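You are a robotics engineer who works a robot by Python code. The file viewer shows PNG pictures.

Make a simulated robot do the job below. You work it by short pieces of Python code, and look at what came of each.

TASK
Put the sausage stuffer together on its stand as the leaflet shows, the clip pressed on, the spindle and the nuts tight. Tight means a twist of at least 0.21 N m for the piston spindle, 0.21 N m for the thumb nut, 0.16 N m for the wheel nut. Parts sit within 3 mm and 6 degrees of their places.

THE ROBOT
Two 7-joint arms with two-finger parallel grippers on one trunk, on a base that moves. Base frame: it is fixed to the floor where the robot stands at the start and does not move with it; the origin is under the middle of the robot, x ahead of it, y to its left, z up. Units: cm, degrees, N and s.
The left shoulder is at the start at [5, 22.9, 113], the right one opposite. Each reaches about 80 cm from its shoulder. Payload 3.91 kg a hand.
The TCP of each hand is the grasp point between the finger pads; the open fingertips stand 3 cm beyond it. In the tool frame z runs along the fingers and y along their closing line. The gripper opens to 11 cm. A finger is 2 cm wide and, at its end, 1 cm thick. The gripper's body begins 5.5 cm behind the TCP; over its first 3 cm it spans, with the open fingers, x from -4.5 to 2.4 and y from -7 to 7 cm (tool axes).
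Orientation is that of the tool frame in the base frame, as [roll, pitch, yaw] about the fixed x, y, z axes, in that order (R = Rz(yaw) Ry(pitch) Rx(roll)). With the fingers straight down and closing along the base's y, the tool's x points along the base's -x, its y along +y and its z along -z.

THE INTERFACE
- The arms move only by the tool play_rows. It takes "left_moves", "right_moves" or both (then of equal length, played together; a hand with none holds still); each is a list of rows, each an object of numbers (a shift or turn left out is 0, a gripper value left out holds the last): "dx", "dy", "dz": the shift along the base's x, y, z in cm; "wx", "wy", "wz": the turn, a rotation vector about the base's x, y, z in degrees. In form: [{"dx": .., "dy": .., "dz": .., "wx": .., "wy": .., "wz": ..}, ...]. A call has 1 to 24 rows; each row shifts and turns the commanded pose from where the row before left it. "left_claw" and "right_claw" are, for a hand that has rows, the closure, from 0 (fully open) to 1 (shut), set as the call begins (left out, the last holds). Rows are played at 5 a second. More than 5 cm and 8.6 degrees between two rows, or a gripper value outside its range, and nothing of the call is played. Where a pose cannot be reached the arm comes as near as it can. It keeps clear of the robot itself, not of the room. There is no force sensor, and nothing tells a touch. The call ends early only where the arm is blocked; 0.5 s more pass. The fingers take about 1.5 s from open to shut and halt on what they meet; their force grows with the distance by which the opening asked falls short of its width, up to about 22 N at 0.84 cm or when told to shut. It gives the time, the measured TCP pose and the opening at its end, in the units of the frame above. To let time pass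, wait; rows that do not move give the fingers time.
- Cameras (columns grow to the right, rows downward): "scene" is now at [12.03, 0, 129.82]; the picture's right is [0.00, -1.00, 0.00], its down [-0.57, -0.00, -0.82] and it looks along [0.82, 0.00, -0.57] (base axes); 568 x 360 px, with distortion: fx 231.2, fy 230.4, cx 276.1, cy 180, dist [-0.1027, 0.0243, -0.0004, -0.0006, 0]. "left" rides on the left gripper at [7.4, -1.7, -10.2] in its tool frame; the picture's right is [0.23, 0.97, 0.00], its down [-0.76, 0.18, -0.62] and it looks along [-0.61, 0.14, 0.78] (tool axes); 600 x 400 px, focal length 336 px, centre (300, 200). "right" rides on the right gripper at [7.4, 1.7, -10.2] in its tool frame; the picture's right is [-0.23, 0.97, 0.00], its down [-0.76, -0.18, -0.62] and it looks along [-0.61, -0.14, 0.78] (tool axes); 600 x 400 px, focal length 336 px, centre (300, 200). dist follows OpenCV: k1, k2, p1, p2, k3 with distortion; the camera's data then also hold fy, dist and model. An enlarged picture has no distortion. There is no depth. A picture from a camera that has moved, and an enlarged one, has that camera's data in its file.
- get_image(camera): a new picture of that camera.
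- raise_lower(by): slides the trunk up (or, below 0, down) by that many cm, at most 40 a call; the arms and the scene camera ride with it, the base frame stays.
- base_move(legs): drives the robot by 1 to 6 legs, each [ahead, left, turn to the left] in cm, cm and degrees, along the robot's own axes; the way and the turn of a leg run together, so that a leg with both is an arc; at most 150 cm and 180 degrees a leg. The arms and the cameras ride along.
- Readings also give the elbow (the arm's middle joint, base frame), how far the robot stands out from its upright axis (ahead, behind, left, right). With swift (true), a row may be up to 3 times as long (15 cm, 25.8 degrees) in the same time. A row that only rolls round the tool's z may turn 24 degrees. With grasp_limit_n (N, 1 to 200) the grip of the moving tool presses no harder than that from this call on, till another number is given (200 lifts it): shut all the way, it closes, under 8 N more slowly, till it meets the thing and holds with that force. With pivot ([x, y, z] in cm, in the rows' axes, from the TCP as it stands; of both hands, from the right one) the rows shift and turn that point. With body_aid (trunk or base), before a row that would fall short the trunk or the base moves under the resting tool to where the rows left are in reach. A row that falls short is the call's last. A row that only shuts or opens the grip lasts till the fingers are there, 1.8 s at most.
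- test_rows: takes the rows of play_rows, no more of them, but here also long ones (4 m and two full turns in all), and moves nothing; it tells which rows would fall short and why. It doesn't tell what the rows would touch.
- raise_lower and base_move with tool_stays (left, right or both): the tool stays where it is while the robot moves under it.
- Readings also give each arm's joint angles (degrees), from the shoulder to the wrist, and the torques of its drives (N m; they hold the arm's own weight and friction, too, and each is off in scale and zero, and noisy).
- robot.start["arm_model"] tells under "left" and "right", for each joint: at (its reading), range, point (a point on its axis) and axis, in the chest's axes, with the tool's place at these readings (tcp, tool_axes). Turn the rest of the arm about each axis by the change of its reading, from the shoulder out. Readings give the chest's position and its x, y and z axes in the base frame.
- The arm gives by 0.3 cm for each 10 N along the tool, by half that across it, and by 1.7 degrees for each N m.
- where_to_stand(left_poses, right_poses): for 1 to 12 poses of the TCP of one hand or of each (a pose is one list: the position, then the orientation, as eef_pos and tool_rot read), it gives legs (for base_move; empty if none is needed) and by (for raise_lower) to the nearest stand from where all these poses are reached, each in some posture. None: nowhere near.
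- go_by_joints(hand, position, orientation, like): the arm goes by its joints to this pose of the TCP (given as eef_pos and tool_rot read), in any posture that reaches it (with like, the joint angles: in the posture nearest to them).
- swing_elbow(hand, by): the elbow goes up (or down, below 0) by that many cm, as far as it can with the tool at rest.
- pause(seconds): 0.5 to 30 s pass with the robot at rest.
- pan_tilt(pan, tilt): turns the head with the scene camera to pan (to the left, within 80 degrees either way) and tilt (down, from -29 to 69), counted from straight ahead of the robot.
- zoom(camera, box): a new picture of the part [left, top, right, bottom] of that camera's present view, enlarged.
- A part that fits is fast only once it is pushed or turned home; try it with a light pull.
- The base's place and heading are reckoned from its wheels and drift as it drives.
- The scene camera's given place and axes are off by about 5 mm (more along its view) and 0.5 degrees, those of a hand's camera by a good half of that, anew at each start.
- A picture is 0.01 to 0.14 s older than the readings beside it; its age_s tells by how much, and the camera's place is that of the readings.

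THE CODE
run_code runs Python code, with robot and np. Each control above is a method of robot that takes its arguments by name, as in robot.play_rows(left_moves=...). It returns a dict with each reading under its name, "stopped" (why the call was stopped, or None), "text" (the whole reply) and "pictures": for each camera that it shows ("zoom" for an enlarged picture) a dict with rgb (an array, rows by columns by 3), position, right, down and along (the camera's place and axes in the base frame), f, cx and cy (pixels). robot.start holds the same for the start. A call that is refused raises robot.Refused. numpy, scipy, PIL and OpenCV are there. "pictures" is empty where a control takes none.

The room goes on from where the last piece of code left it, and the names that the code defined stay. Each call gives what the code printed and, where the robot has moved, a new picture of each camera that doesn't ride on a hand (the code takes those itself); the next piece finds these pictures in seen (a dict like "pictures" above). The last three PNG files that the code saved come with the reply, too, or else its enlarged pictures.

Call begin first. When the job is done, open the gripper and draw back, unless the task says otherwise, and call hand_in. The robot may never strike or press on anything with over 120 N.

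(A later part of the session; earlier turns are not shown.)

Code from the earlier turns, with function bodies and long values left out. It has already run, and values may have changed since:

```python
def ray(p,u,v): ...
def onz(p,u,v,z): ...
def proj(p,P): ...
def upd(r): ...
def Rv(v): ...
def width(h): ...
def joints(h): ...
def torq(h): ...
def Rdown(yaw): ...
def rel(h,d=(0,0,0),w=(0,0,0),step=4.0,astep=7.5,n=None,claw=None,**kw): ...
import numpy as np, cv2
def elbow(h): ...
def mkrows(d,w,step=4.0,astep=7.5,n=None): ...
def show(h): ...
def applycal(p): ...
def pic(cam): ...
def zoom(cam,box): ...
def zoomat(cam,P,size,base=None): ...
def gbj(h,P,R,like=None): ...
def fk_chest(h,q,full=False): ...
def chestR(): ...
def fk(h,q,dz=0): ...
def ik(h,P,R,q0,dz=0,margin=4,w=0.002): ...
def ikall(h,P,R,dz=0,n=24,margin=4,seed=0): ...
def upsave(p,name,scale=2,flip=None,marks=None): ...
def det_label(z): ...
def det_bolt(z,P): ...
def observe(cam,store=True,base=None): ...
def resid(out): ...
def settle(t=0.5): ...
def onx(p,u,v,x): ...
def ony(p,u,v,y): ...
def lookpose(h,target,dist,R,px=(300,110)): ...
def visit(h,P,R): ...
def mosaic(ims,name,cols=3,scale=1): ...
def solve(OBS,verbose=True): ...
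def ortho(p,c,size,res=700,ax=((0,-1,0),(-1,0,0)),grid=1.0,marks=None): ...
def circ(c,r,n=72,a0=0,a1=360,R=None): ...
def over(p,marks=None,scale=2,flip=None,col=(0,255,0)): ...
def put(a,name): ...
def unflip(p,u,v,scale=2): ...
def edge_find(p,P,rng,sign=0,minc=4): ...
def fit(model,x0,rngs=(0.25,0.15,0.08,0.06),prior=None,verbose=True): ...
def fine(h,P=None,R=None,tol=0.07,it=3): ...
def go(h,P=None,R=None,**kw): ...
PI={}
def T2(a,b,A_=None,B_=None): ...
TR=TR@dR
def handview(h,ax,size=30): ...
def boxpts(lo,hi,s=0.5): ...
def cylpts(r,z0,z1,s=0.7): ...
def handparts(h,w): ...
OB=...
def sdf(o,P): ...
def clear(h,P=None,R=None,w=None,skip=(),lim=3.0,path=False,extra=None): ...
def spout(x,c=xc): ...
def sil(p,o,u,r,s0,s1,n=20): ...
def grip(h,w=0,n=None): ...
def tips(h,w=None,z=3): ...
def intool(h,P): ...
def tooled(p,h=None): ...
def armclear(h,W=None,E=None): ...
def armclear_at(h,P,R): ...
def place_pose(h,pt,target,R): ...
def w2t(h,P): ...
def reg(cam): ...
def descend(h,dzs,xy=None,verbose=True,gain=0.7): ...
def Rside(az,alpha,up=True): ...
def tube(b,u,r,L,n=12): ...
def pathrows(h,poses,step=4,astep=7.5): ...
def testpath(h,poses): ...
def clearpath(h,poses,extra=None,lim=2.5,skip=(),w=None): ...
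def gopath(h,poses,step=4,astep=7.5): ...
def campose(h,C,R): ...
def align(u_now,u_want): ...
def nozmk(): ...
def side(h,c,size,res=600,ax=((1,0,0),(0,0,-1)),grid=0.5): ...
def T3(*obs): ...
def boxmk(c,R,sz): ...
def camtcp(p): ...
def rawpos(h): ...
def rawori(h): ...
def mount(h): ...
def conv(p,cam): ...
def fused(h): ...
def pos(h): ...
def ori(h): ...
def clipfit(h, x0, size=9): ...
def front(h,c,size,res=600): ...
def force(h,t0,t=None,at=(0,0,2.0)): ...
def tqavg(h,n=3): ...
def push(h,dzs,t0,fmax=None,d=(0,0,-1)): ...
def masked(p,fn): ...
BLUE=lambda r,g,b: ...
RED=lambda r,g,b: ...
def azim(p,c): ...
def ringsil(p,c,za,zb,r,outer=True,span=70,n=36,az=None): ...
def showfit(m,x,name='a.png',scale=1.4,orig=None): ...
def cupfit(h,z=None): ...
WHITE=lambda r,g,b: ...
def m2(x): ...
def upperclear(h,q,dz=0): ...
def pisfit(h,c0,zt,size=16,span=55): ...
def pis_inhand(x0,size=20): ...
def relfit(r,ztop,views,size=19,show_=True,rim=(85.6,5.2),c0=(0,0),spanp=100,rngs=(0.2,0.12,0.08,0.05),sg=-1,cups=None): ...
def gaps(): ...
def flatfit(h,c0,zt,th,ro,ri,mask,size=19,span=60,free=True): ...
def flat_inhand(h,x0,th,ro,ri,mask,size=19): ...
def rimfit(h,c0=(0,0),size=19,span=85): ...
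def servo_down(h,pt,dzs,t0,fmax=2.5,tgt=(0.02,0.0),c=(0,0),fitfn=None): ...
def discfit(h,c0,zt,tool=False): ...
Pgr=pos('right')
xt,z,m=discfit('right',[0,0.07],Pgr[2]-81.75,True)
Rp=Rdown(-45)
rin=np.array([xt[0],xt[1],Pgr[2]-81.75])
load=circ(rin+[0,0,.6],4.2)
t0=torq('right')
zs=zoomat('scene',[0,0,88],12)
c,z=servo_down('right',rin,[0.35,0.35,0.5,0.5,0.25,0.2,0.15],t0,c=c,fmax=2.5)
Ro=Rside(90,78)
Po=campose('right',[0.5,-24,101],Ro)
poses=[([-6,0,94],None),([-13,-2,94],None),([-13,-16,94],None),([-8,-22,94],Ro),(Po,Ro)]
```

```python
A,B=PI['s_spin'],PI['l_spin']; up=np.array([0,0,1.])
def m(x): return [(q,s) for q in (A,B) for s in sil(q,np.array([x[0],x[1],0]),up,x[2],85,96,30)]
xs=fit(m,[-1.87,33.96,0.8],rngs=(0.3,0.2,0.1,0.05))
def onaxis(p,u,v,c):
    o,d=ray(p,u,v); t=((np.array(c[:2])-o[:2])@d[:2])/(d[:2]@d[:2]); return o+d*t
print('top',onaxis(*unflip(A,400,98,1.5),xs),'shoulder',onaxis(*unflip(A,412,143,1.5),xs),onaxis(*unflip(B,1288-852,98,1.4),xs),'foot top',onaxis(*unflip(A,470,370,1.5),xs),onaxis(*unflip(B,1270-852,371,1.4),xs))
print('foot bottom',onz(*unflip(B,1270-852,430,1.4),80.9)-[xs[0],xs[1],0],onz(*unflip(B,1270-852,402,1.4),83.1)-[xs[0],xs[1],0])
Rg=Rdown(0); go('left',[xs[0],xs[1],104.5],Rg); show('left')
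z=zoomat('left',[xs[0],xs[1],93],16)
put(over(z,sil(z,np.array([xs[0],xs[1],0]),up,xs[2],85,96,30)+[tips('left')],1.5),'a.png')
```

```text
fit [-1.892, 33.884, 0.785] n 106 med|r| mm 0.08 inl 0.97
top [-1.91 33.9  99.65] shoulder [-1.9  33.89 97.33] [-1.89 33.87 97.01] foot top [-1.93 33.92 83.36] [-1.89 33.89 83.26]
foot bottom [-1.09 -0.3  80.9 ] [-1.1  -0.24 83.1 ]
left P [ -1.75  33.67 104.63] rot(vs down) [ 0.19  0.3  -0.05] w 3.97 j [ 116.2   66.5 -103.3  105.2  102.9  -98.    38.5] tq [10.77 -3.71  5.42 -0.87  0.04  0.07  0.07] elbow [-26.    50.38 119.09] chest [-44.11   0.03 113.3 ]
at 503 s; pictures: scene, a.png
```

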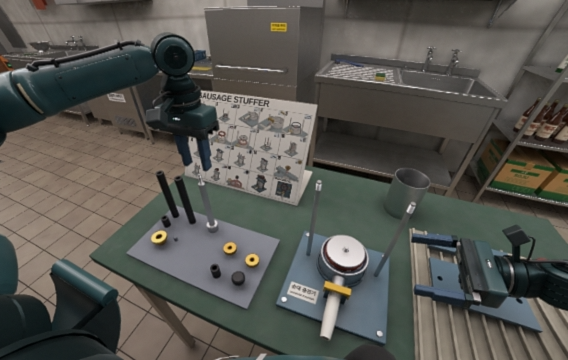

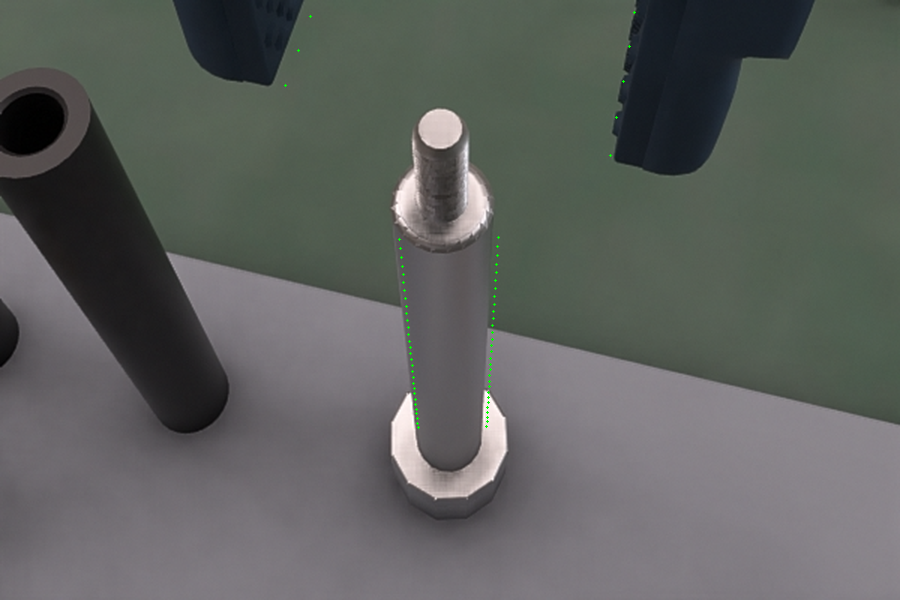

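```python
c1=onz(*unflip(z,440,129,1.5),99.65); c2=onz(*unflip(z,450,441,1.5),83.3); print(c1,c2)
c=(c1+c2)/2
del OB['spin'],OB['spinfoot']
go('left',[c[0],c[1]-0.06,99],Rg,step=1.2); go('left',[c[0],c[1]-0.06,95.3],Rg,step=1); fine('left',[c[0],c[1]-0.06,95.3],Rg,tol=0.08,it=2); show('left')
z0=zoomat('left',[c[0],c[1],90],16)
print(grip('left',0)); Pgr=pos('left'); Rgr=ori('left'); show('left')
z1=zoomat('left',[c[0],c[1],90],16); t0=torq('left')
push('left',[0.5,1,1.5],t0,d=(0,0,1),fmax=8)
z2=zoomat('left',[c[0],c[1],93],16)
mosaic([over(q,None,1) for q in(z0,z1,z2)],'a.png',3)
put(over(zoomat('scene',[-1.9,34,86],16)),'b.png')
```

```text
[-1.93 33.97 99.65] [-1.87 33.96 83.3 ]
left P [-1.99 33.79 95.35] rot(vs down) [-0.06  0.07  0.22] w 3.97 j [ 106.9   68.8 -108.6  108.9   94.9  -85.3   39.3] tq [10.35 -3.45  5.48 -0.51  0.05  0.08  0.03] elbow [-26.58  51.32 116.71] chest [-44.24   0.07 113.54]
1.57
left P [-1.98 33.81 95.35] rot(vs down) [0.04 0.07 0.22] w 1.57 j [ 106.9   68.8 -108.7  108.9   94.8  -85.4   39.3] tq [10.07 -3.27  5.35 -0.32  0.18  0.2   0.06] elbow [-26.58  51.32 116.71] chest [-44.24   0.08 113.54]
cmd 0.50 got 0.32 [-1.95 33.86 95.68] w 1.57 F [0.3 0.  3.8] M [ 0.08  0.14 -0.  ]
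cmd 1.00 got 1.08 [-2.01 33.82 96.76] w 1.57 F [-0.2  0.9  3.5] M [-0.01 -0.03 -0.01]
cmd 1.50 got 1.72 [-2.2  33.77 98.47] w 1.57 F [1.3 0.6 3.7] M [0.04 0.25 0.02]
at 515 s; pictures: scene, a.png, b.png
```

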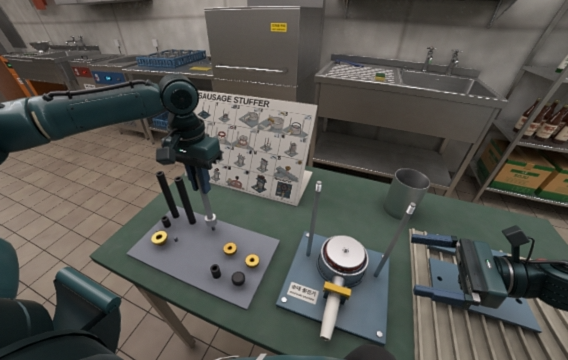

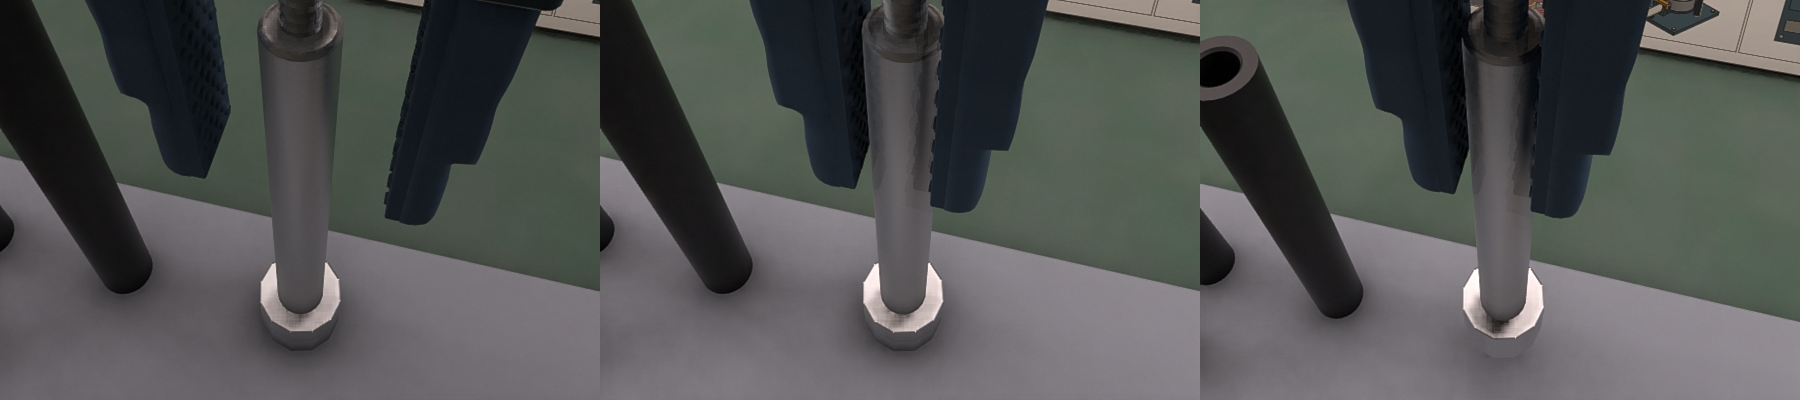

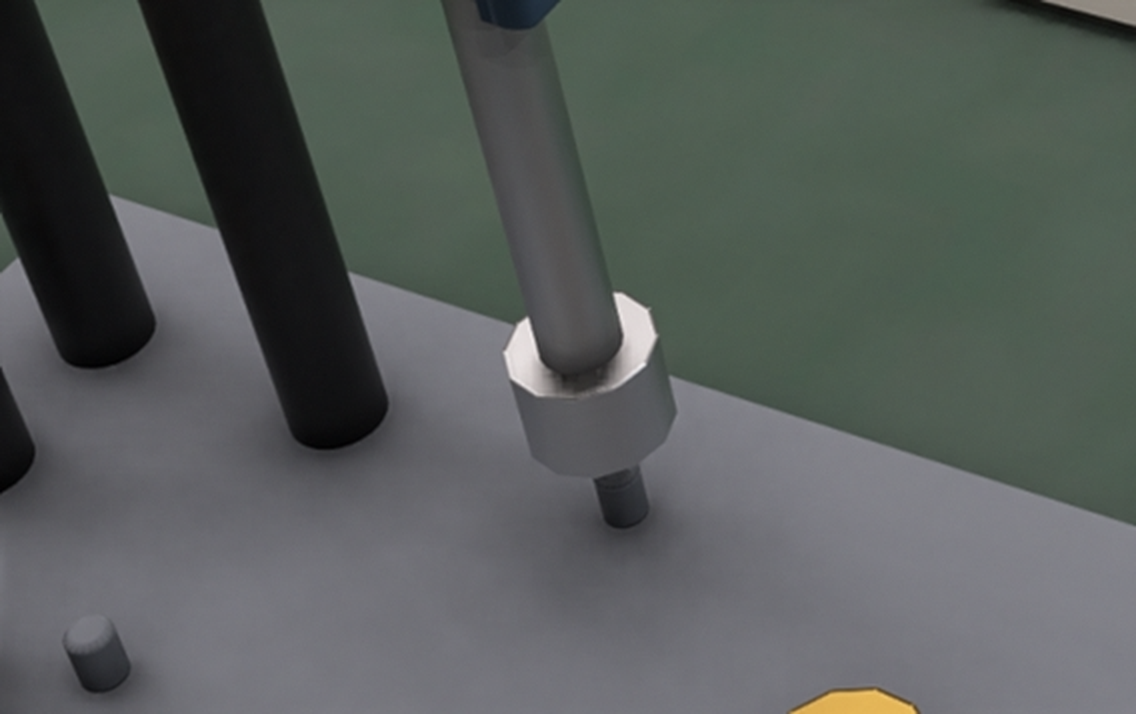

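```python
su=Rgr.T@up; sb=Rgr.T@(np.array([c[0],c[1]-0.03,80.8])-Pgr); print(su,sb)
load=np.vstack([tube(sb,su,1.45,2.5),tube(sb,su,0.8,14)])
poses=[([-2,33.8,105],None),([-6,20,105],None),([-6,0,105],Rdown(30)),([0,0,104.3],Rdown(62))]
print(clearpath('left',poses,load),testpath('left',poses)); gopath('left',poses,step=2.5); show('left')
upd(robot.pan_tilt(pan=0,tilt=38))
zr=zoomat('right',[0,0,90],14); pr=pic('right'); zs=zoomat('scene',[0,0,92],24)
mk=[w2t('left',tube(sb,su,1.4,0.001,24)),circ([0,0,87.9],0.4,16)]
mosaic([over(pr,mk,1.4),over(zs,mk,1.4)],'a.png',2)
```

```text
[ 0.  0. -1.] [-0.1   0.11 14.55]
{'load-stud': 1.85} every row is in reach
left P [  0.23   0.09 104.16] rot(vs down) [-0.04  0.16 61.96] w 1.57 j [ 116.1   12.5 -105.7   88.7  116.   -81.9  132.9] tq [15.13  1.21  5.83 -2.79  0.02  0.07  0.04] elbow [-11.13  27.73 126.35] chest [-44.22   0.08 113.57]
at 522 s; pictures: scene, a.png
```

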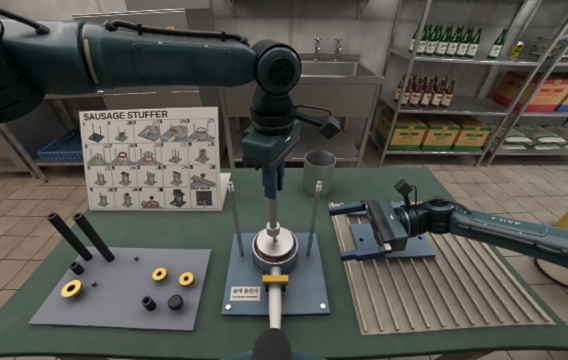

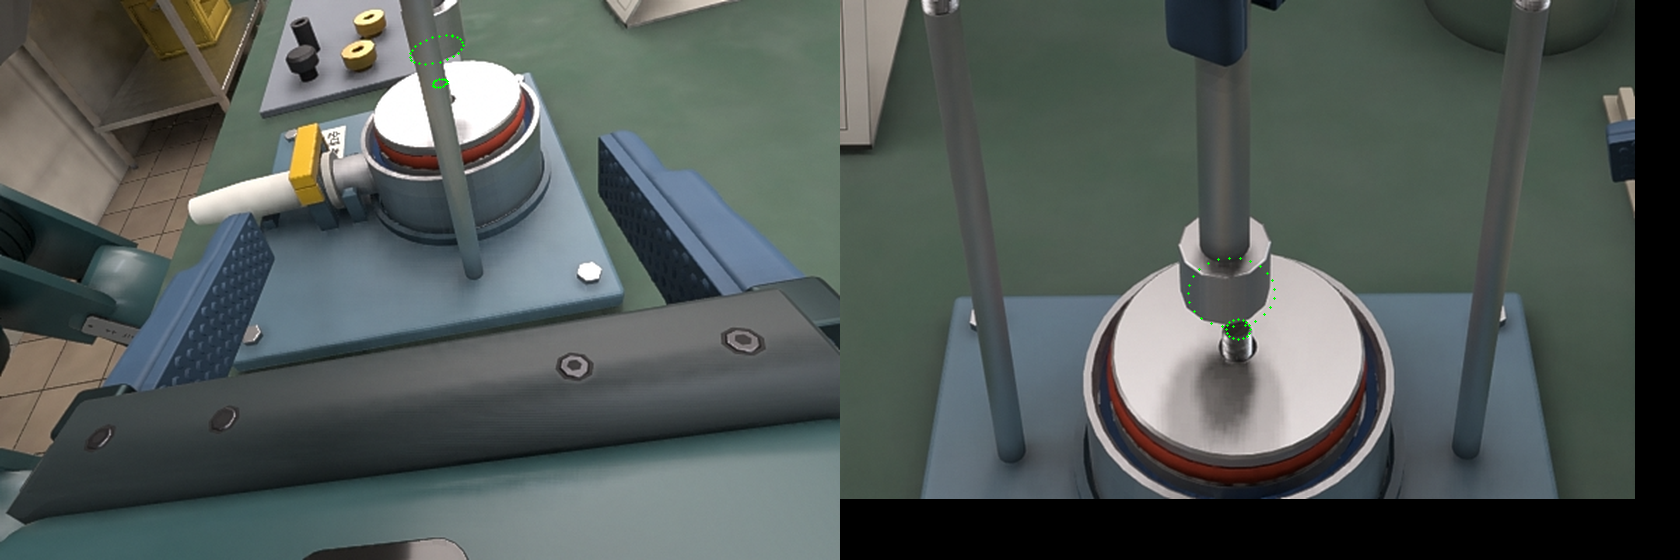

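```python
src='''
def lat(z,c,r,z0,z1,slope=False,rng=(0.3,0.15,0.08,0.05),s0=0,marks=None):
    """sideways place of an upright cylinder as picture z sees it. returns t (unit), t.centre at z0, slope (deg), r, quality"""
    c=np.array([c[0],c[1],0.]); v=c-z['position']; v[2]=0; v/=np.linalg.norm(v); t=np.array([-v[1],v[0],0])
    def m(x):
        u=np.array([0,0,1.])+(t*x[2]/100 if slope else 0); u/=np.linalg.norm(u)
        return [(z,s) for s in sil(z,c+t*x[0]+[0,0,z0],u,x[1],0,z1-z0,24)]
    x=fit(m,[s0,r,0],rngs=rng,prior=[5,0.15,5],verbose=False)
    if marks is not None: marks+= [k[1] for k in m(x)]
    E=[edge_find(z,k[1],0.06) for k in m(x)]
    q=np.mean(np.concatenate([(np.abs(((proj(z,k[1])-e[0])*e[1]).sum(1)/e[3])<0.025)&(e[2]>0) for k,e in zip(m(x),E)]))
    return t[:2],float(t@c+x[0]),float(np.degrees(x[2]/100)),float(x[1]),float(q)
def offset(cams,part,target,zc,size,name='a.png'):
    """part, target: (centre, r, z0, z1, slope). returns part minus target at the part's z0, its lean (deg per x,y)"""
    T=[];D=[];S=[];ims=[]
    for cam in cams:
        z=zoomat(cam,[target[0][0],target[0][1],zc],size); mk=[]
        a=lat(z,*part,marks=mk); b=lat(z,*target,marks=mk)
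        db=b[1]-b[0]@np.array(target[0][:2])
        T.append(a[0]); D.append(a[1]-(a[0]@np.array(target[0][:2])+db)); S.append(a[2])
        print('   %s t%s d %.3f slope %.2f r %.2f/%.2f q %.2f/%.2f tgt %.2f'%(cam,a[0].round(2),D[-1],a[2],a[3],b[3],a[4],b[4],db))
        ims.append(over(z,mk,1.4))
    if name: mosaic(ims,name,2)
    T=np.array(T); return np.linalg.lstsq(T,np.array(D),rcond=None)[0],np.linalg.lstsq(T,np.array(S),rcond=None)[0]
'''
open('helpers10.py','w').write(src); exec(src)
Ro=Rside(82,88); Po=campose('right',[-5,-25,102],Ro); print(Po,clear('right',Po,Ro,path=True)); go('right',Po,Ro)
b=w2t('left',sb)[0]; print(b)
d,s=offset(['right','scene'],(b+[0.1,0.1,0],0.79,92.7,98,True),((0,0),0.48,86.9,87.6,False),92,24); print(d,s)
```

```text
[ -5.3  -14.92  94.25] {}
[ 0.15  0.21 89.61]
   right t[-0.98  0.2 ] d -0.193 slope -0.18 r 0.78/0.48 q 0.83/0.71 tgt -0.06
   scene t[-0.01  1.  ] d 0.442 slope -0.15 r 0.78/0.40 q 1.00/0.92 tgt -0.04
[0.29 0.45] [ 0.15 -0.15]
at 523 s; pictures: scene, a.png
```

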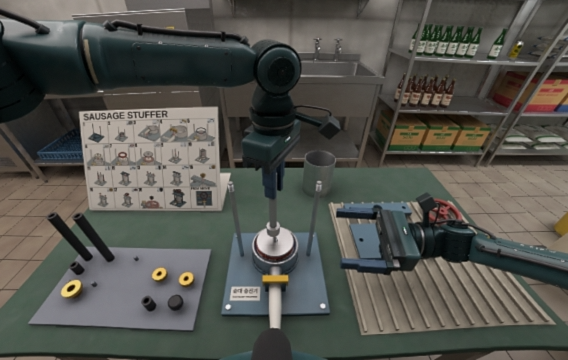

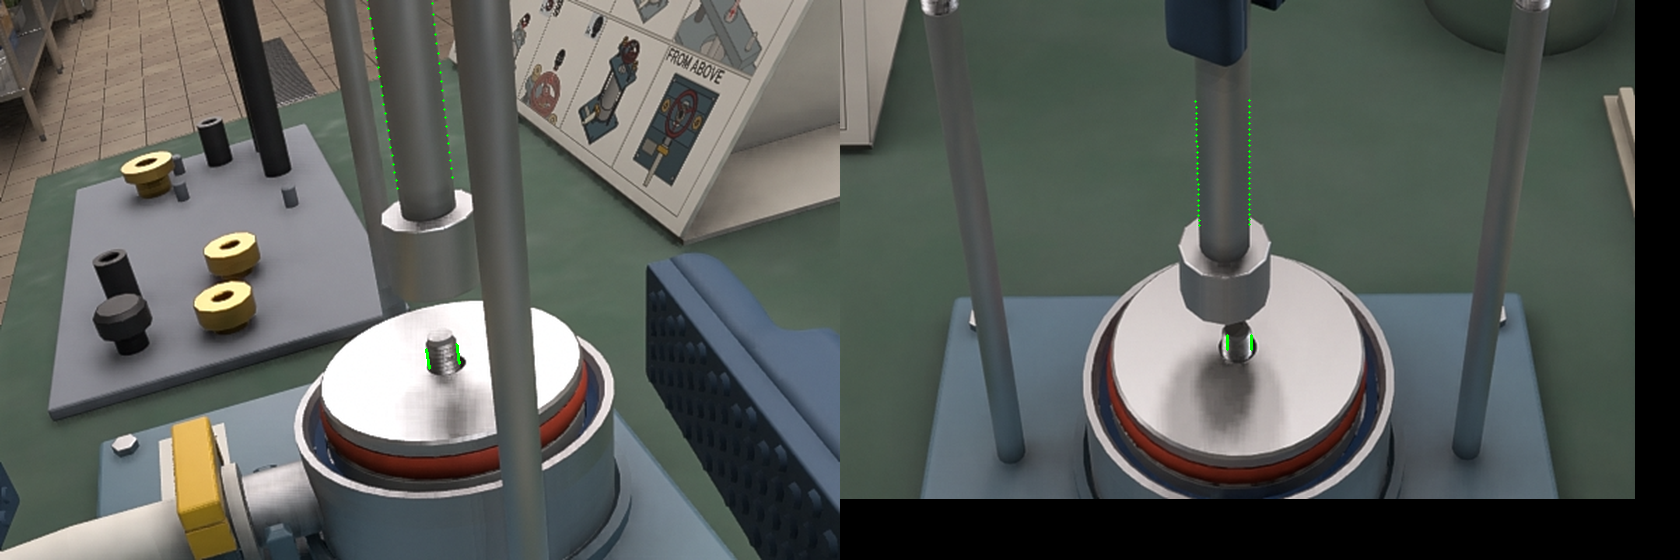

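```python
rel('left',[-0.29,-0.43,-1.2],step=0.5); settle(); b=w2t('left',sb)[0]; print(b)
def spoff(d0=(0,0),name='a.png'):
    zb=w2t('left',sb)[0][2]
    d,s=offset(['right','scene'],(d0,0.79,zb+3.1,zb+9,True),((0,0),5.2,83.5,85.3,False),90,26,name); d=d-np.radians(s)*3.1-[0.016,0.005]; print('off',d,'lean',s,'zb',zb.round(2)); return d
d=spoff()
```

```text
[-0.23 -0.25 88.43]
   right t[-0.98  0.19] d 0.032 slope -0.26 r 0.78/5.17 q 0.98/0.58 tgt -0.04
   scene t[-0.  1.] d -0.089 slope -0.14 r 0.78/5.17 q 1.00/0.40 tgt -0.01
off [-0.08 -0.09] lean [ 0.24 -0.13] zb 88.43
at 525 s; pictures: scene, a.png
```

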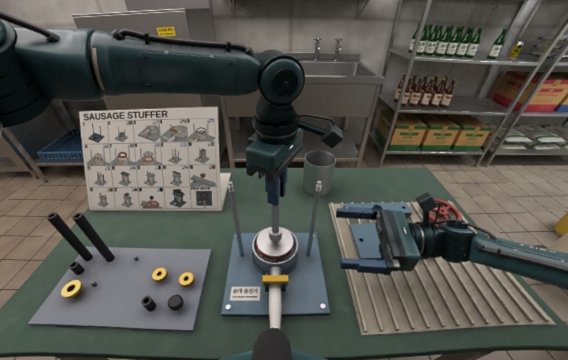

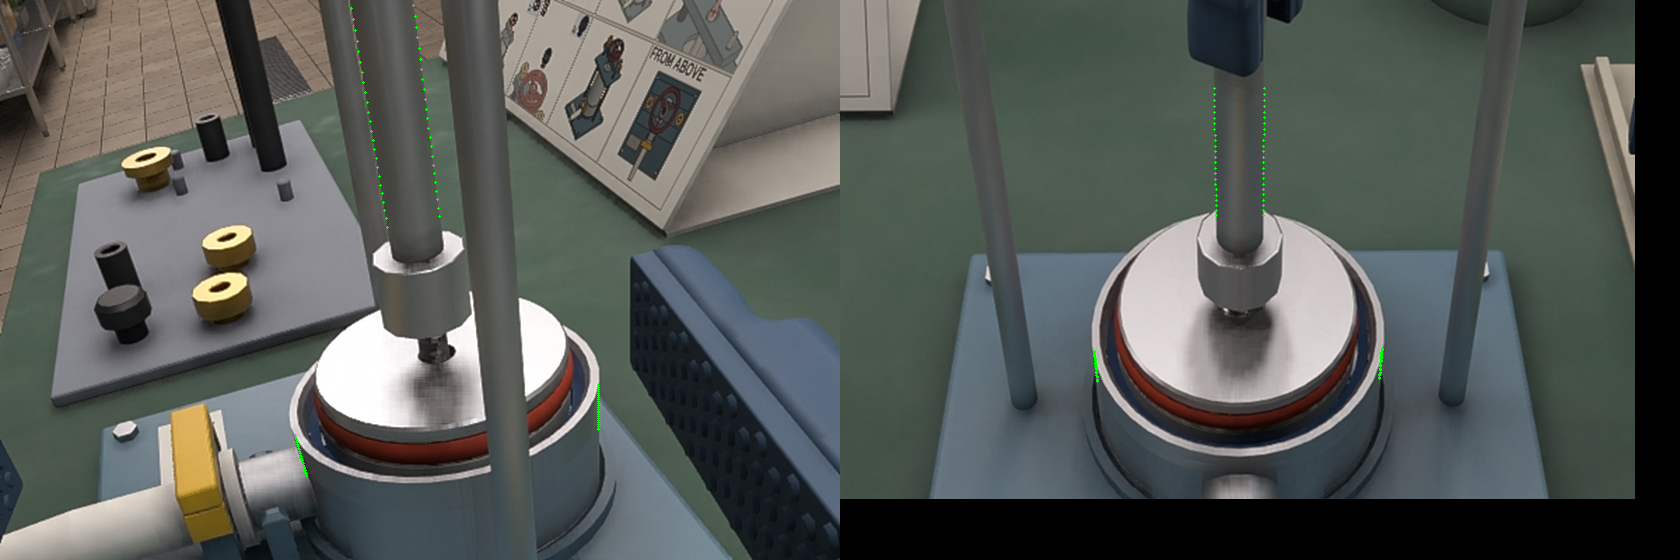

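```python
rel('left',[0.06,0.07,-0.25]); settle(); t0=tqavg('left',2); d=spoff(name=None)
push('left',[0.3,0.25,0.2,0.2,0.2,0.2],t0,fmax=4.5)
d=spoff()
```

```text
right t[-0.98  0.19] d -0.080 slope -0.20 r 0.79/5.16 q 0.98/0.56 tgt -0.04
   scene t[-0.  1.] d -0.092 slope -0.18 r 0.78/5.17 q 1.00/0.33 tgt -0.01
off [ 0.04 -0.09] lean [ 0.17 -0.18] zb 88.16
cmd 0.30 got 0.25 [ -0.07  -0.35 102.46] w 1.57 F [0.1 0.8 0.2] M [-0.16  0.04  0.  ]
cmd 0.25 got 0.23 [ -0.05  -0.29 102.23] w 1.57 F [-0.2  0.3 -0.1] M [-0.03 -0.02 -0.01]
cmd 0.20 got 0.21 [ -0.06  -0.41 102.02] w 1.57 F [-0.1 -0.4  1.6] M [-0.14 -0.06  0.  ]
cmd 0.20 got 0.00 [ -0.06  -0.38 102.02] w 1.57 F [-0.3 -0.3 -2.5] M [-0.2  -0.16 -0.01]
cmd 0.20 got -0.06 [  0.01  -0.38 102.07] w 1.57 F [ 0.6 -1.1 -6.7] M [0.02 0.   0.  ]
   right t[-0.98  0.19] d -0.040 slope -0.24 r 0.79/5.17 q 0.98/0.58 tgt 0.01
   scene t[-0.  1.] d -0.050 slope -0.12 r 0.78/5.17 q 1.00/0.40 tgt -0.01
off [ 0.   -0.05] lean [ 0.22 -0.12] zb 87.52
at 531 s; pictures: scene, a.png
```

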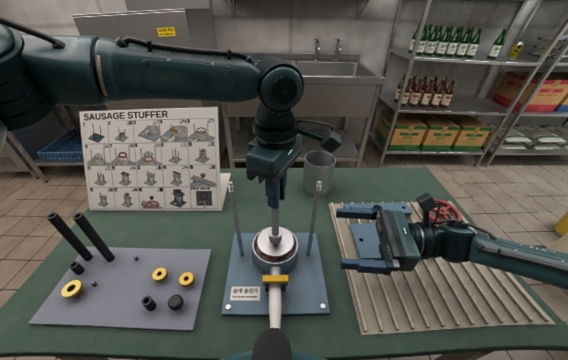

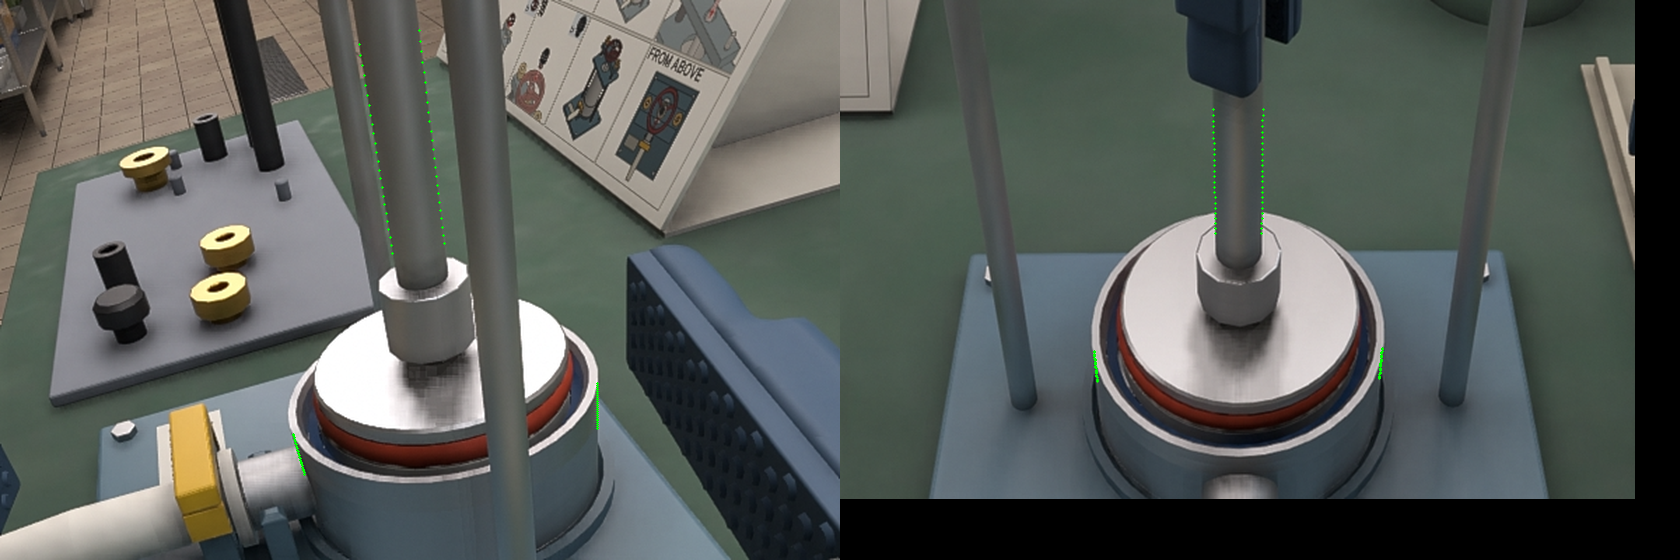

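```python
def yaw(h): 
    x=-ori(h)[:,0]; return np.degrees(np.arctan2(x[1],x[0]))
def turn(h,ang,dz=0,piv=(0,0,0),dxy=(0,0),astep=8):
    pv=ori(h)@np.array(piv,float); pv[2]=0
    r=rel(h,[dxy[0],dxy[1],-dz],[0,0,ang],astep=astep,pivot=[float(v) for v in TR@pv]); settle(); return r
def report(h,t0):
    F=force(h,t0); print('yaw %.1f'%yaw(h),'P',pos(h),'w',width(h),'j7',joints(h)[6],'tq7',torq(h)[6],'F',F[:3].round(1),'M',F[3:].round(2)); return F
for i in range(2):
    turn('left',-60,0.03,piv=(-0.07,0.04,0)); report('left',t0); d=spoff(name=None if i==0 else 'a.png')
```

```text
yaw 2.1 P [ -0.24  -0.17 101.97] w 1.57 j7 76.6 tq7 0.01 F [-2.7 -3.5 -9.4] M [-0.07 -0.42 -0.05]
   right t[-0.98  0.19] d -0.159 slope -0.13 r 0.79/5.17 q 0.98/0.60 tgt 0.01
   scene t[-0.  1.] d -0.091 slope -0.27 r 0.78/5.18 q 1.00/0.40 tgt -0.01
off [ 0.12 -0.08] lean [ 0.08 -0.27] zb 87.42
yaw -57.8 P [ -0.13  -0.01 101.95] w 1.57 j7 17.8 tq7 0.02 F [-4.1 -3.4 -8. ] M [ 0.16 -0.67 -0.04]
   right t[-0.98  0.19] d -0.148 slope -0.02 r 0.79/5.17 q 0.98/0.62 tgt 0.01
   scene t[-0.  1.] d -0.157 slope -0.32 r 0.78/5.17 q 1.00/0.38 tgt -0.02
off [ 0.11 -0.14] lean [-0.04 -0.32] zb 87.39
at 536 s; pictures: scene, a.png
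```

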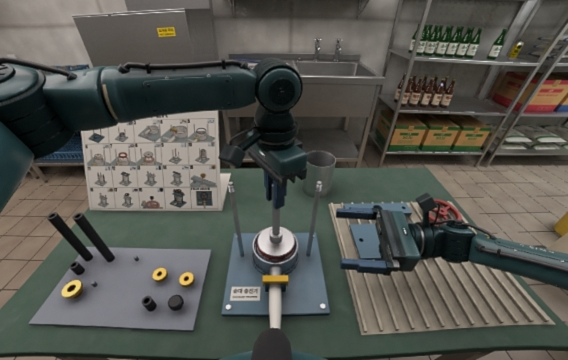

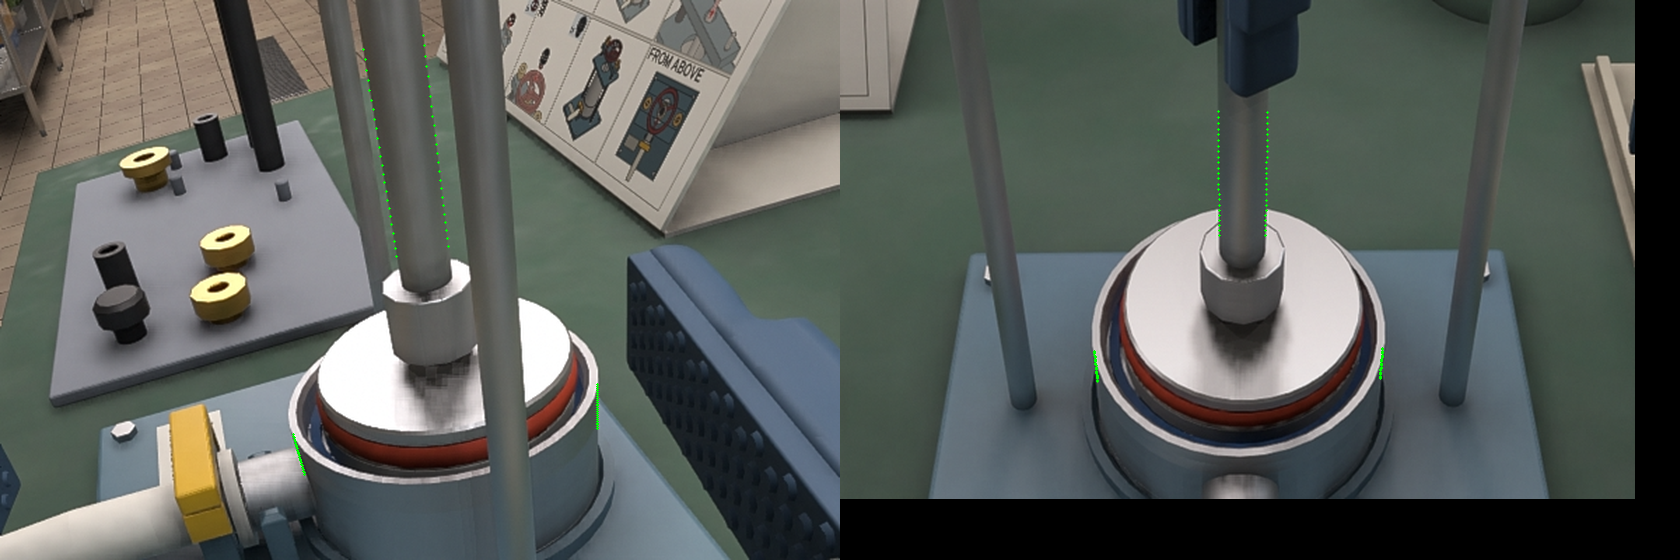

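```python
def disctilt(x0=(0,0,86.76,0,0),name='a.png',cams=('right','scene')):
    Z=[zoomat(c,[0,0,86.3],17) for c in cams]
    def m(x):
        out=[]
        for i,z in enumerate(Z):
            c=x[5+2*i:7+2*i]; a=azim(z,[0,0])
            out.append((z,circ([c[0],c[1],85.6],5.2,60,a-100,a+100),-1))
            out.append((z,circ([c[0]+x[0],c[1]+x[1],x[2]],4.13,90,a-170,a+170,R=Rv([x[3],x[4],0])),-1))
        return out
    x=fit(m,np.r_[x0[:5],np.zeros(2*len(Z))],rngs=(0.25,0.15,0.1,0.05)); showfit(m,x,name,1.5); return x
xx=disctilt()
```

```text
fit [0.232, -0.151, 86.822, -0.105, -0.217, -0.013, 0.014, -0.0, -0.036] n 270 med|r| mm 0.07 inl 0.90
at 536 s; pictures: a.png
```

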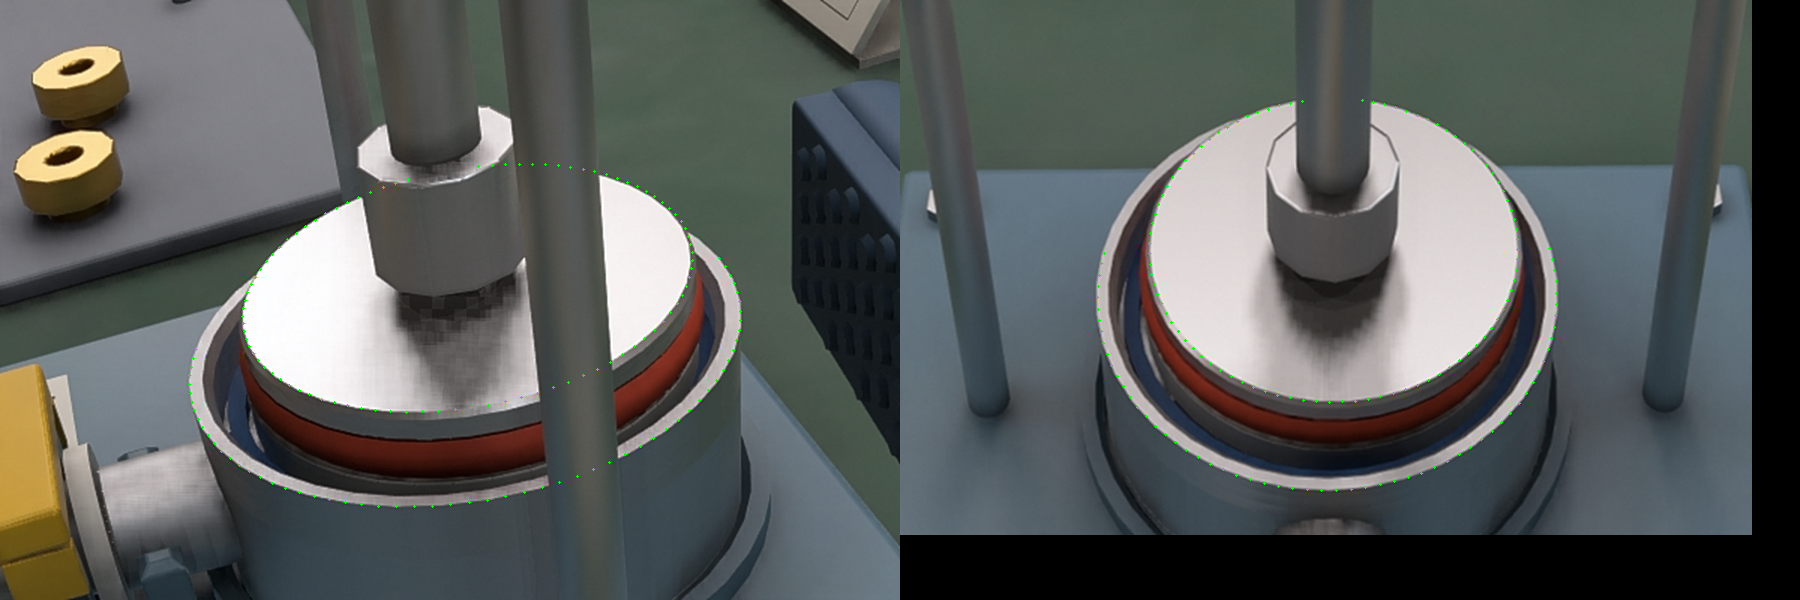

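```python
rel('left',[-0.15,0.18,0.1]); settle(); report('left',t0); d=spoff(name=None)
for i in range(3):
    turn('left',-60,0.03,piv=(-0.03,0.04,0),dxy=-d*0.8); report('left',t0); d=spoff(name=None)
xx=disctilt()
```

```text
yaw -57.8 P [ -0.19   0.08 101.95] w 1.57 j7 17.8 tq7 0.08 F [-5.5 -0.7 -5.8] M [ 0.09 -0.62  0.02]
   right t[-0.98  0.19] d -0.139 slope -0.03 r 0.79/5.18 q 0.98/0.65 tgt -0.01
   scene t[-0.  1.] d -0.123 slope -0.06 r 0.78/5.17 q 1.00/0.38 tgt -0.02
off [ 0.1  -0.12] lean [ 0.02 -0.06] zb 87.4
yaw -118.0 P [ -0.27   0.18 101.85] w 1.57 j7 -41.3 tq7 0.02 F [-7.  -0.4 -4.5] M [ 0.11 -0.7  -0.04]
   right t[-0.98  0.19] d 0.139 slope 0.36 r 0.79/5.18 q 1.00/0.62 tgt -0.00
   scene t[-0.  1.] d -0.145 slope 0.03 r 0.79/5.18 q 1.00/0.38 tgt -0.03
off [-0.17 -0.15] lean [-0.37  0.02] zb 87.3
yaw -177.9 P [ -0.03   0.05 101.86] w 1.57 j7 -101.2 tq7 0.01 F [-7.7  1.9 -6.1] M [ 0.   -1.   -0.05]
   right t[-0.98  0.19] d 0.197 slope 0.17 r 0.79/5.18 q 0.98/0.62 tgt 0.02
   scene t[-0.  1.] d -0.051 slope 0.31 r 0.78/5.18 q 0.96/0.35 tgt -0.03
off [-0.22 -0.07] lean [-0.11  0.31] zb 87.3
yaw 121.8 P [  0.03   0.05 101.86] w 1.57 j7 -161.5 tq7 0.01 F [-5.1  2.3 -2.9] M [ 0.21 -1.2  -0.04]
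   right t[-0.98  0.19] d 0.182 slope -0.22 r 0.79/5.18 q 0.94/0.62 tgt 0.02
   scene t[-0.  1.] d 0.134 slope 0.33 r 0.78/5.18 q 0.90/0.35 tgt -0.02
off [-0.19  0.11] lean [0.29 0.33] zb 87.31
fit [-0.063, 0.08, 86.813, -0.79, 0.271, -0.032, 0.025, -0.032, -0.029] n 273 med|r| mm 0.07 inl 0.94
at 545 s; pictures: scene, a.png
```

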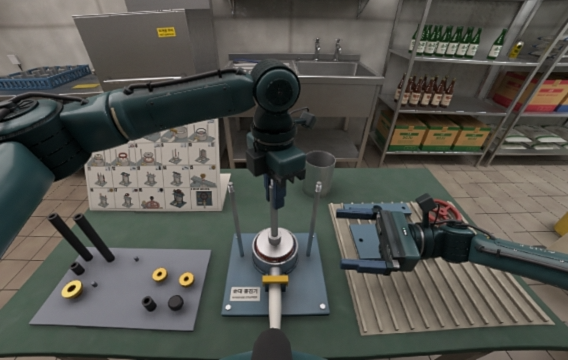

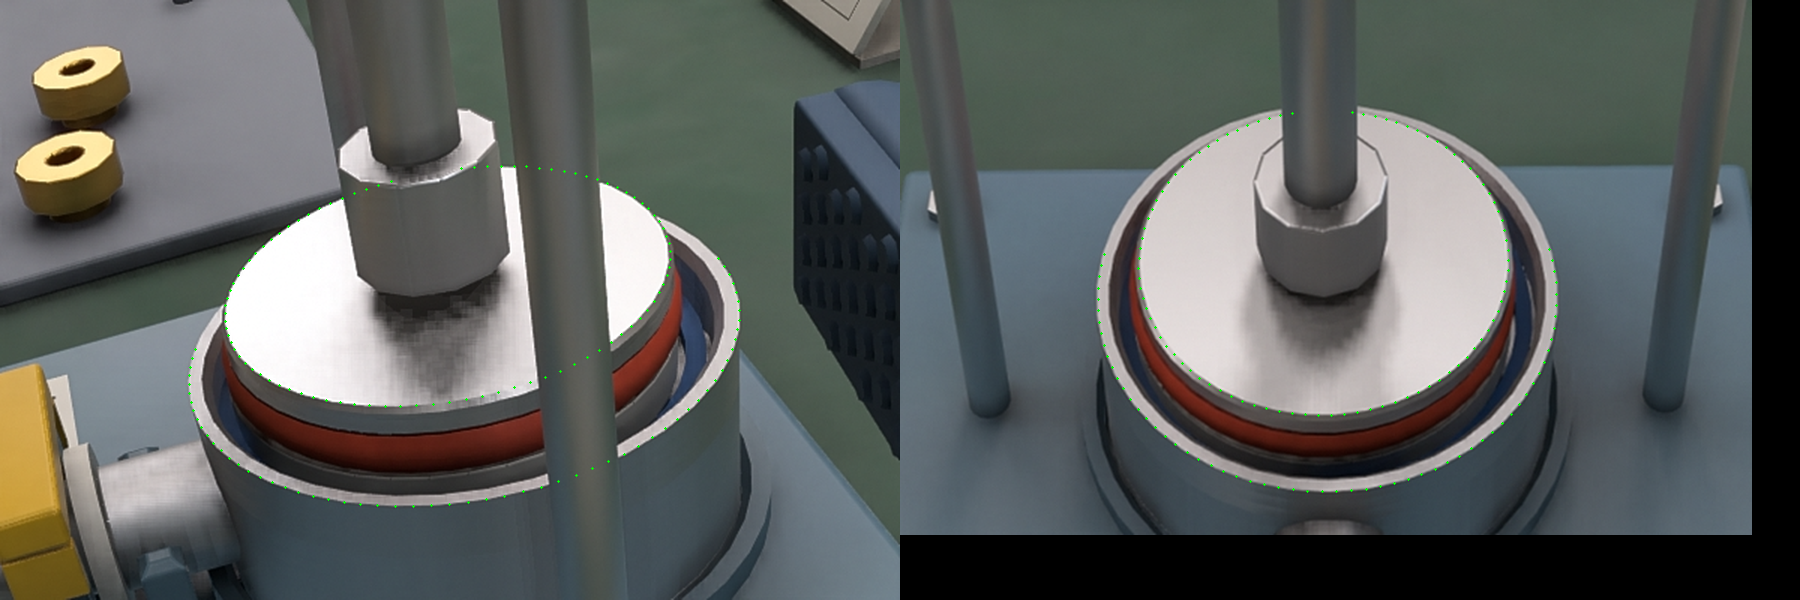

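```python
rel('left',[0.2,-0.12,0.12]); settle(); d=spoff(name=None)
grip('left',3.6)
def spin_pos(name=None,z0=90.5,z1=97):
    d,s=offset(['right','scene'],((0,0),0.79,z0,z1,True),((0,0),5.2,83.5,85.3,False),90,26,name); print('spindle at z0',d,'lean',s); return d,s
d,s=spin_pos(); top=d+np.radians(s)*11
rel('left',[0,0,0],[0,0,320],astep=20); settle(); print(yaw('left'),joints('left'))
tg_=np.r_[top-[0.06,-0.02],101.85]; fine('left',tg_,Rdown(yaw('left')),tol=0.06,it=4); print(tg_); show('left')
def footz():
    z=zoomat('right',[0,0,88],9); return over(z,[circ([d[0],d[1],86.8],1.4,24),circ([d[0],d[1],89.3],1.4,24)],1.4)
put(footz(),'a.png')
```

```text
right t[-0.98  0.19] d -0.006 slope -0.33 r 0.78/5.17 q 1.00/0.65 tgt 0.01
   scene t[-0.  1.] d 0.189 slope 0.16 r 0.78/5.18 q 1.00/0.40 tgt -0.02
off [0.01 0.18] lean [0.37 0.16] zb 87.27
   right t[-0.98  0.19] d -0.003 slope -0.19 r 0.78/5.17 q 1.00/0.62 tgt 0.02
   scene t[-0.  1.] d 0.154 slope -0.06 r 0.78/5.17 q 0.96/0.40 tgt -0.02
spindle at z0 [0.03 0.15] lean [ 0.18 -0.06]
81.7803718461662 [ 115.3   11.7 -108.9   89.4  115.6  -78.2  152.8]
[  0.01   0.16 101.85]
left P [ -0.01   0.18 101.75] rot(vs down) [ 0.21  0.17 81.76] w 3.58 j [ 115.3   12.1 -108.8   90.4  115.5  -78.   153.3] tq [14.39  1.28  5.06 -2.45  0.04  0.1   0.05] elbow [-11.1   27.53 126.35] chest [-44.26   0.07 113.67]
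at 555 s; pictures: scene, a.png
```

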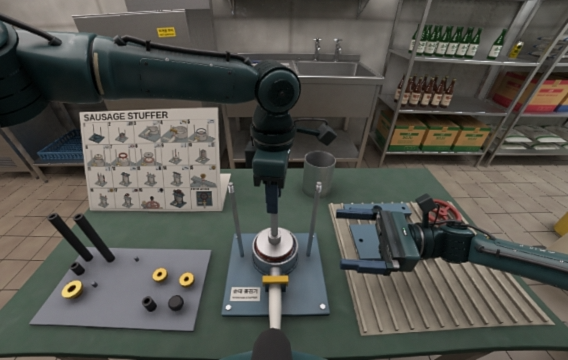

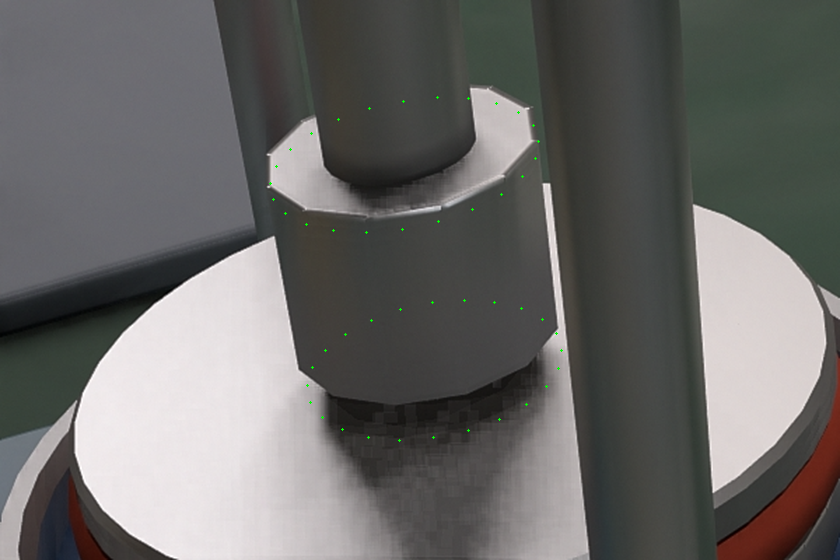

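```python
t0=tqavg('left',2); print(grip('left',0))
rel('left',[0,-0.08,-0.12]); settle(); report('left',t0)
def spq():
    d,s=offset(['right','scene'],((0,0),0.79,90.5,97,True),((0,0),5.2,83.5,85.3,False),90,26,None); return d-np.radians(s)*3,s
import io,contextlib
def quiet(f,*a,**k):
    with contextlib.redirect_stdout(io.StringIO()): return f(*a,**k)
d=np.array([0,0.05])
for i in range(4):
    turn('left',-80,0.055,dxy=-d*0.6); F=report('left',t0); d,s=quiet(spq); print('    off',d,'lean',s)
    if abs(F[5])>0.13: break
put(footz(),'a.png')
```

```text
1.57
yaw 81.7 P [  0.02   0.17 101.78] w 1.57 j7 153.4 tq7 0.04 F [-0.2 -2.3 -3.2] M [ 0.02  0.07 -0.01]
yaw 1.7 P [ -0.02   0.14 101.78] w 1.57 j7 75.9 tq7 0.03 F [-1.9 -2.3 -6.2] M [ 0.25 -0.29 -0.02]
    off [0.01 0.15] lean [ 0.16 -0.11]
yaw -77.9 P [ -0.04   0.09 101.74] w 1.57 j7 -2.3 tq7 0.02 F [-3.6 -4.2 -6.1] M [ 0.29 -0.69 -0.04]
    off [0.03 0.14] lean [ 0.16 -0.2 ]
yaw -158.1 P [  0.01   0.1  101.65] w 1.57 j7 -81.6 tq7 0.03 F [-5.5 -2.8 -5.5] M [ 0.18 -0.85 -0.02]
    off [0.08 0.03] lean [ 0.17 -0.03]
yaw 121.9 P [  0.03  -0.11 101.73] w 1.57 j7 -161.1 tq7 0.02 F [-7.8 -1.7 -7.7] M [ 0.21 -1.08 -0.03]
    off [ 0.09 -0.13] lean [ 0.02 -0.03]
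at 569 s; pictures: scene, a.png
```

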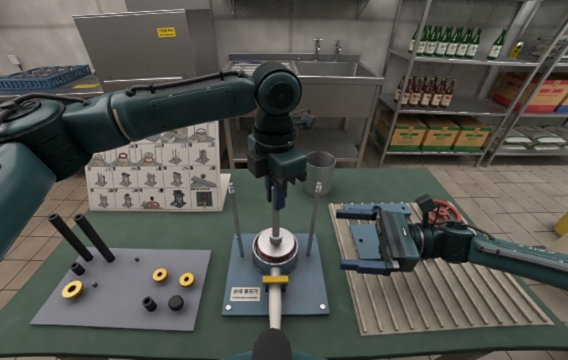

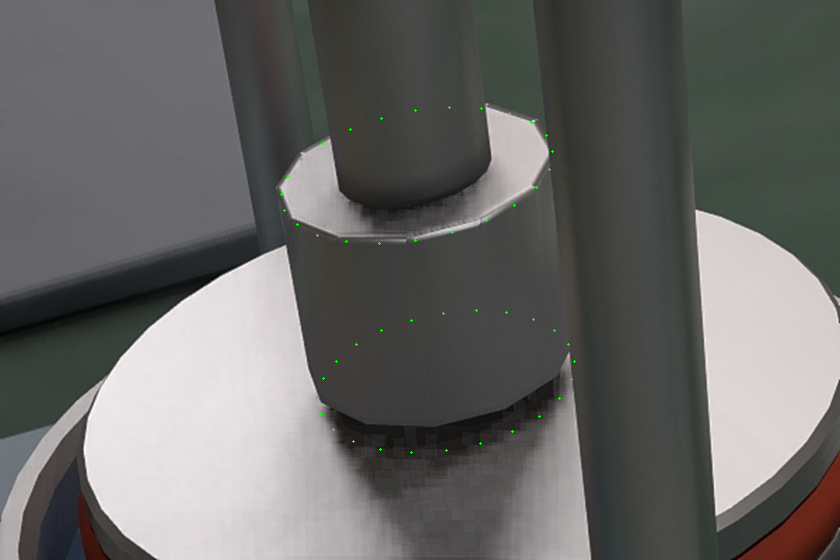

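```python
def sp_stroke(zt,steps=(80,80,80,80),press=0.12):
    rel('left',[0,0,0.2]); grip('left',3.6)
    d,s=quiet(spq); top=d+np.radians(s)*14
    back=((82-yaw('left'))%360); rel('left',[0,0,0],[0,0,back],astep=20); settle()
    fine('left',np.r_[top-[0.06,-0.02],zt],Rdown(82),tol=0.08,it=2)
    t0=torq('left'); grip('left',0); rel('left',[0,0,-press]); print('start off',d,'tq7',t0[6])
    for a in steps:
        turn('left',-a,0.16*a/360,dxy=-d*0.35); F=report('left',t0); d,s=quiet(spq); print('    off',d,'lean',s)
        if torq('left')[6]<-0.06: break
    return d
d=sp_stroke(101.7)
put(footz(),'a.png')
```

```text
start off [ 0.09 -0.14] tq7 0.04
yaw 2.0 P [ -0.05  -0.14 101.57] w 1.54 j7 76.1 tq7 0.08 F [-1.8  1.6 -2.8] M [ 0.12 -0.34  0.04]
    off [ 0.04 -0.08] lean [0.2  0.11]
yaw -78.2 P [ -0.05   0.06 101.61] w 1.54 j7 -2.4 tq7 0.01 F [-4.1 -2.1 -2.7] M [ 0.2  -0.64 -0.03]
    off [0.09 0.03] lean [ 0.12 -0.18]
yaw -158.1 P [  0.11   0.05 101.53] w 1.54 j7 -81.7 tq7 0.03 F [-2.8 -0.6 -1.8] M [ 0.22 -0.71 -0.01]
    off [0.09 0.02] lean [ 0.26 -0.05]
yaw 121.8 P [  0.15   0.07 101.57] w 1.54 j7 -161.4 tq7 0.03 F [-6.2 -0.3 -1.9] M [ 0.13 -0.92 -0.01]
    off [0.1  0.05] lean [ 0.16 -0.01]
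at 590 s; pictures: scene, a.png
```

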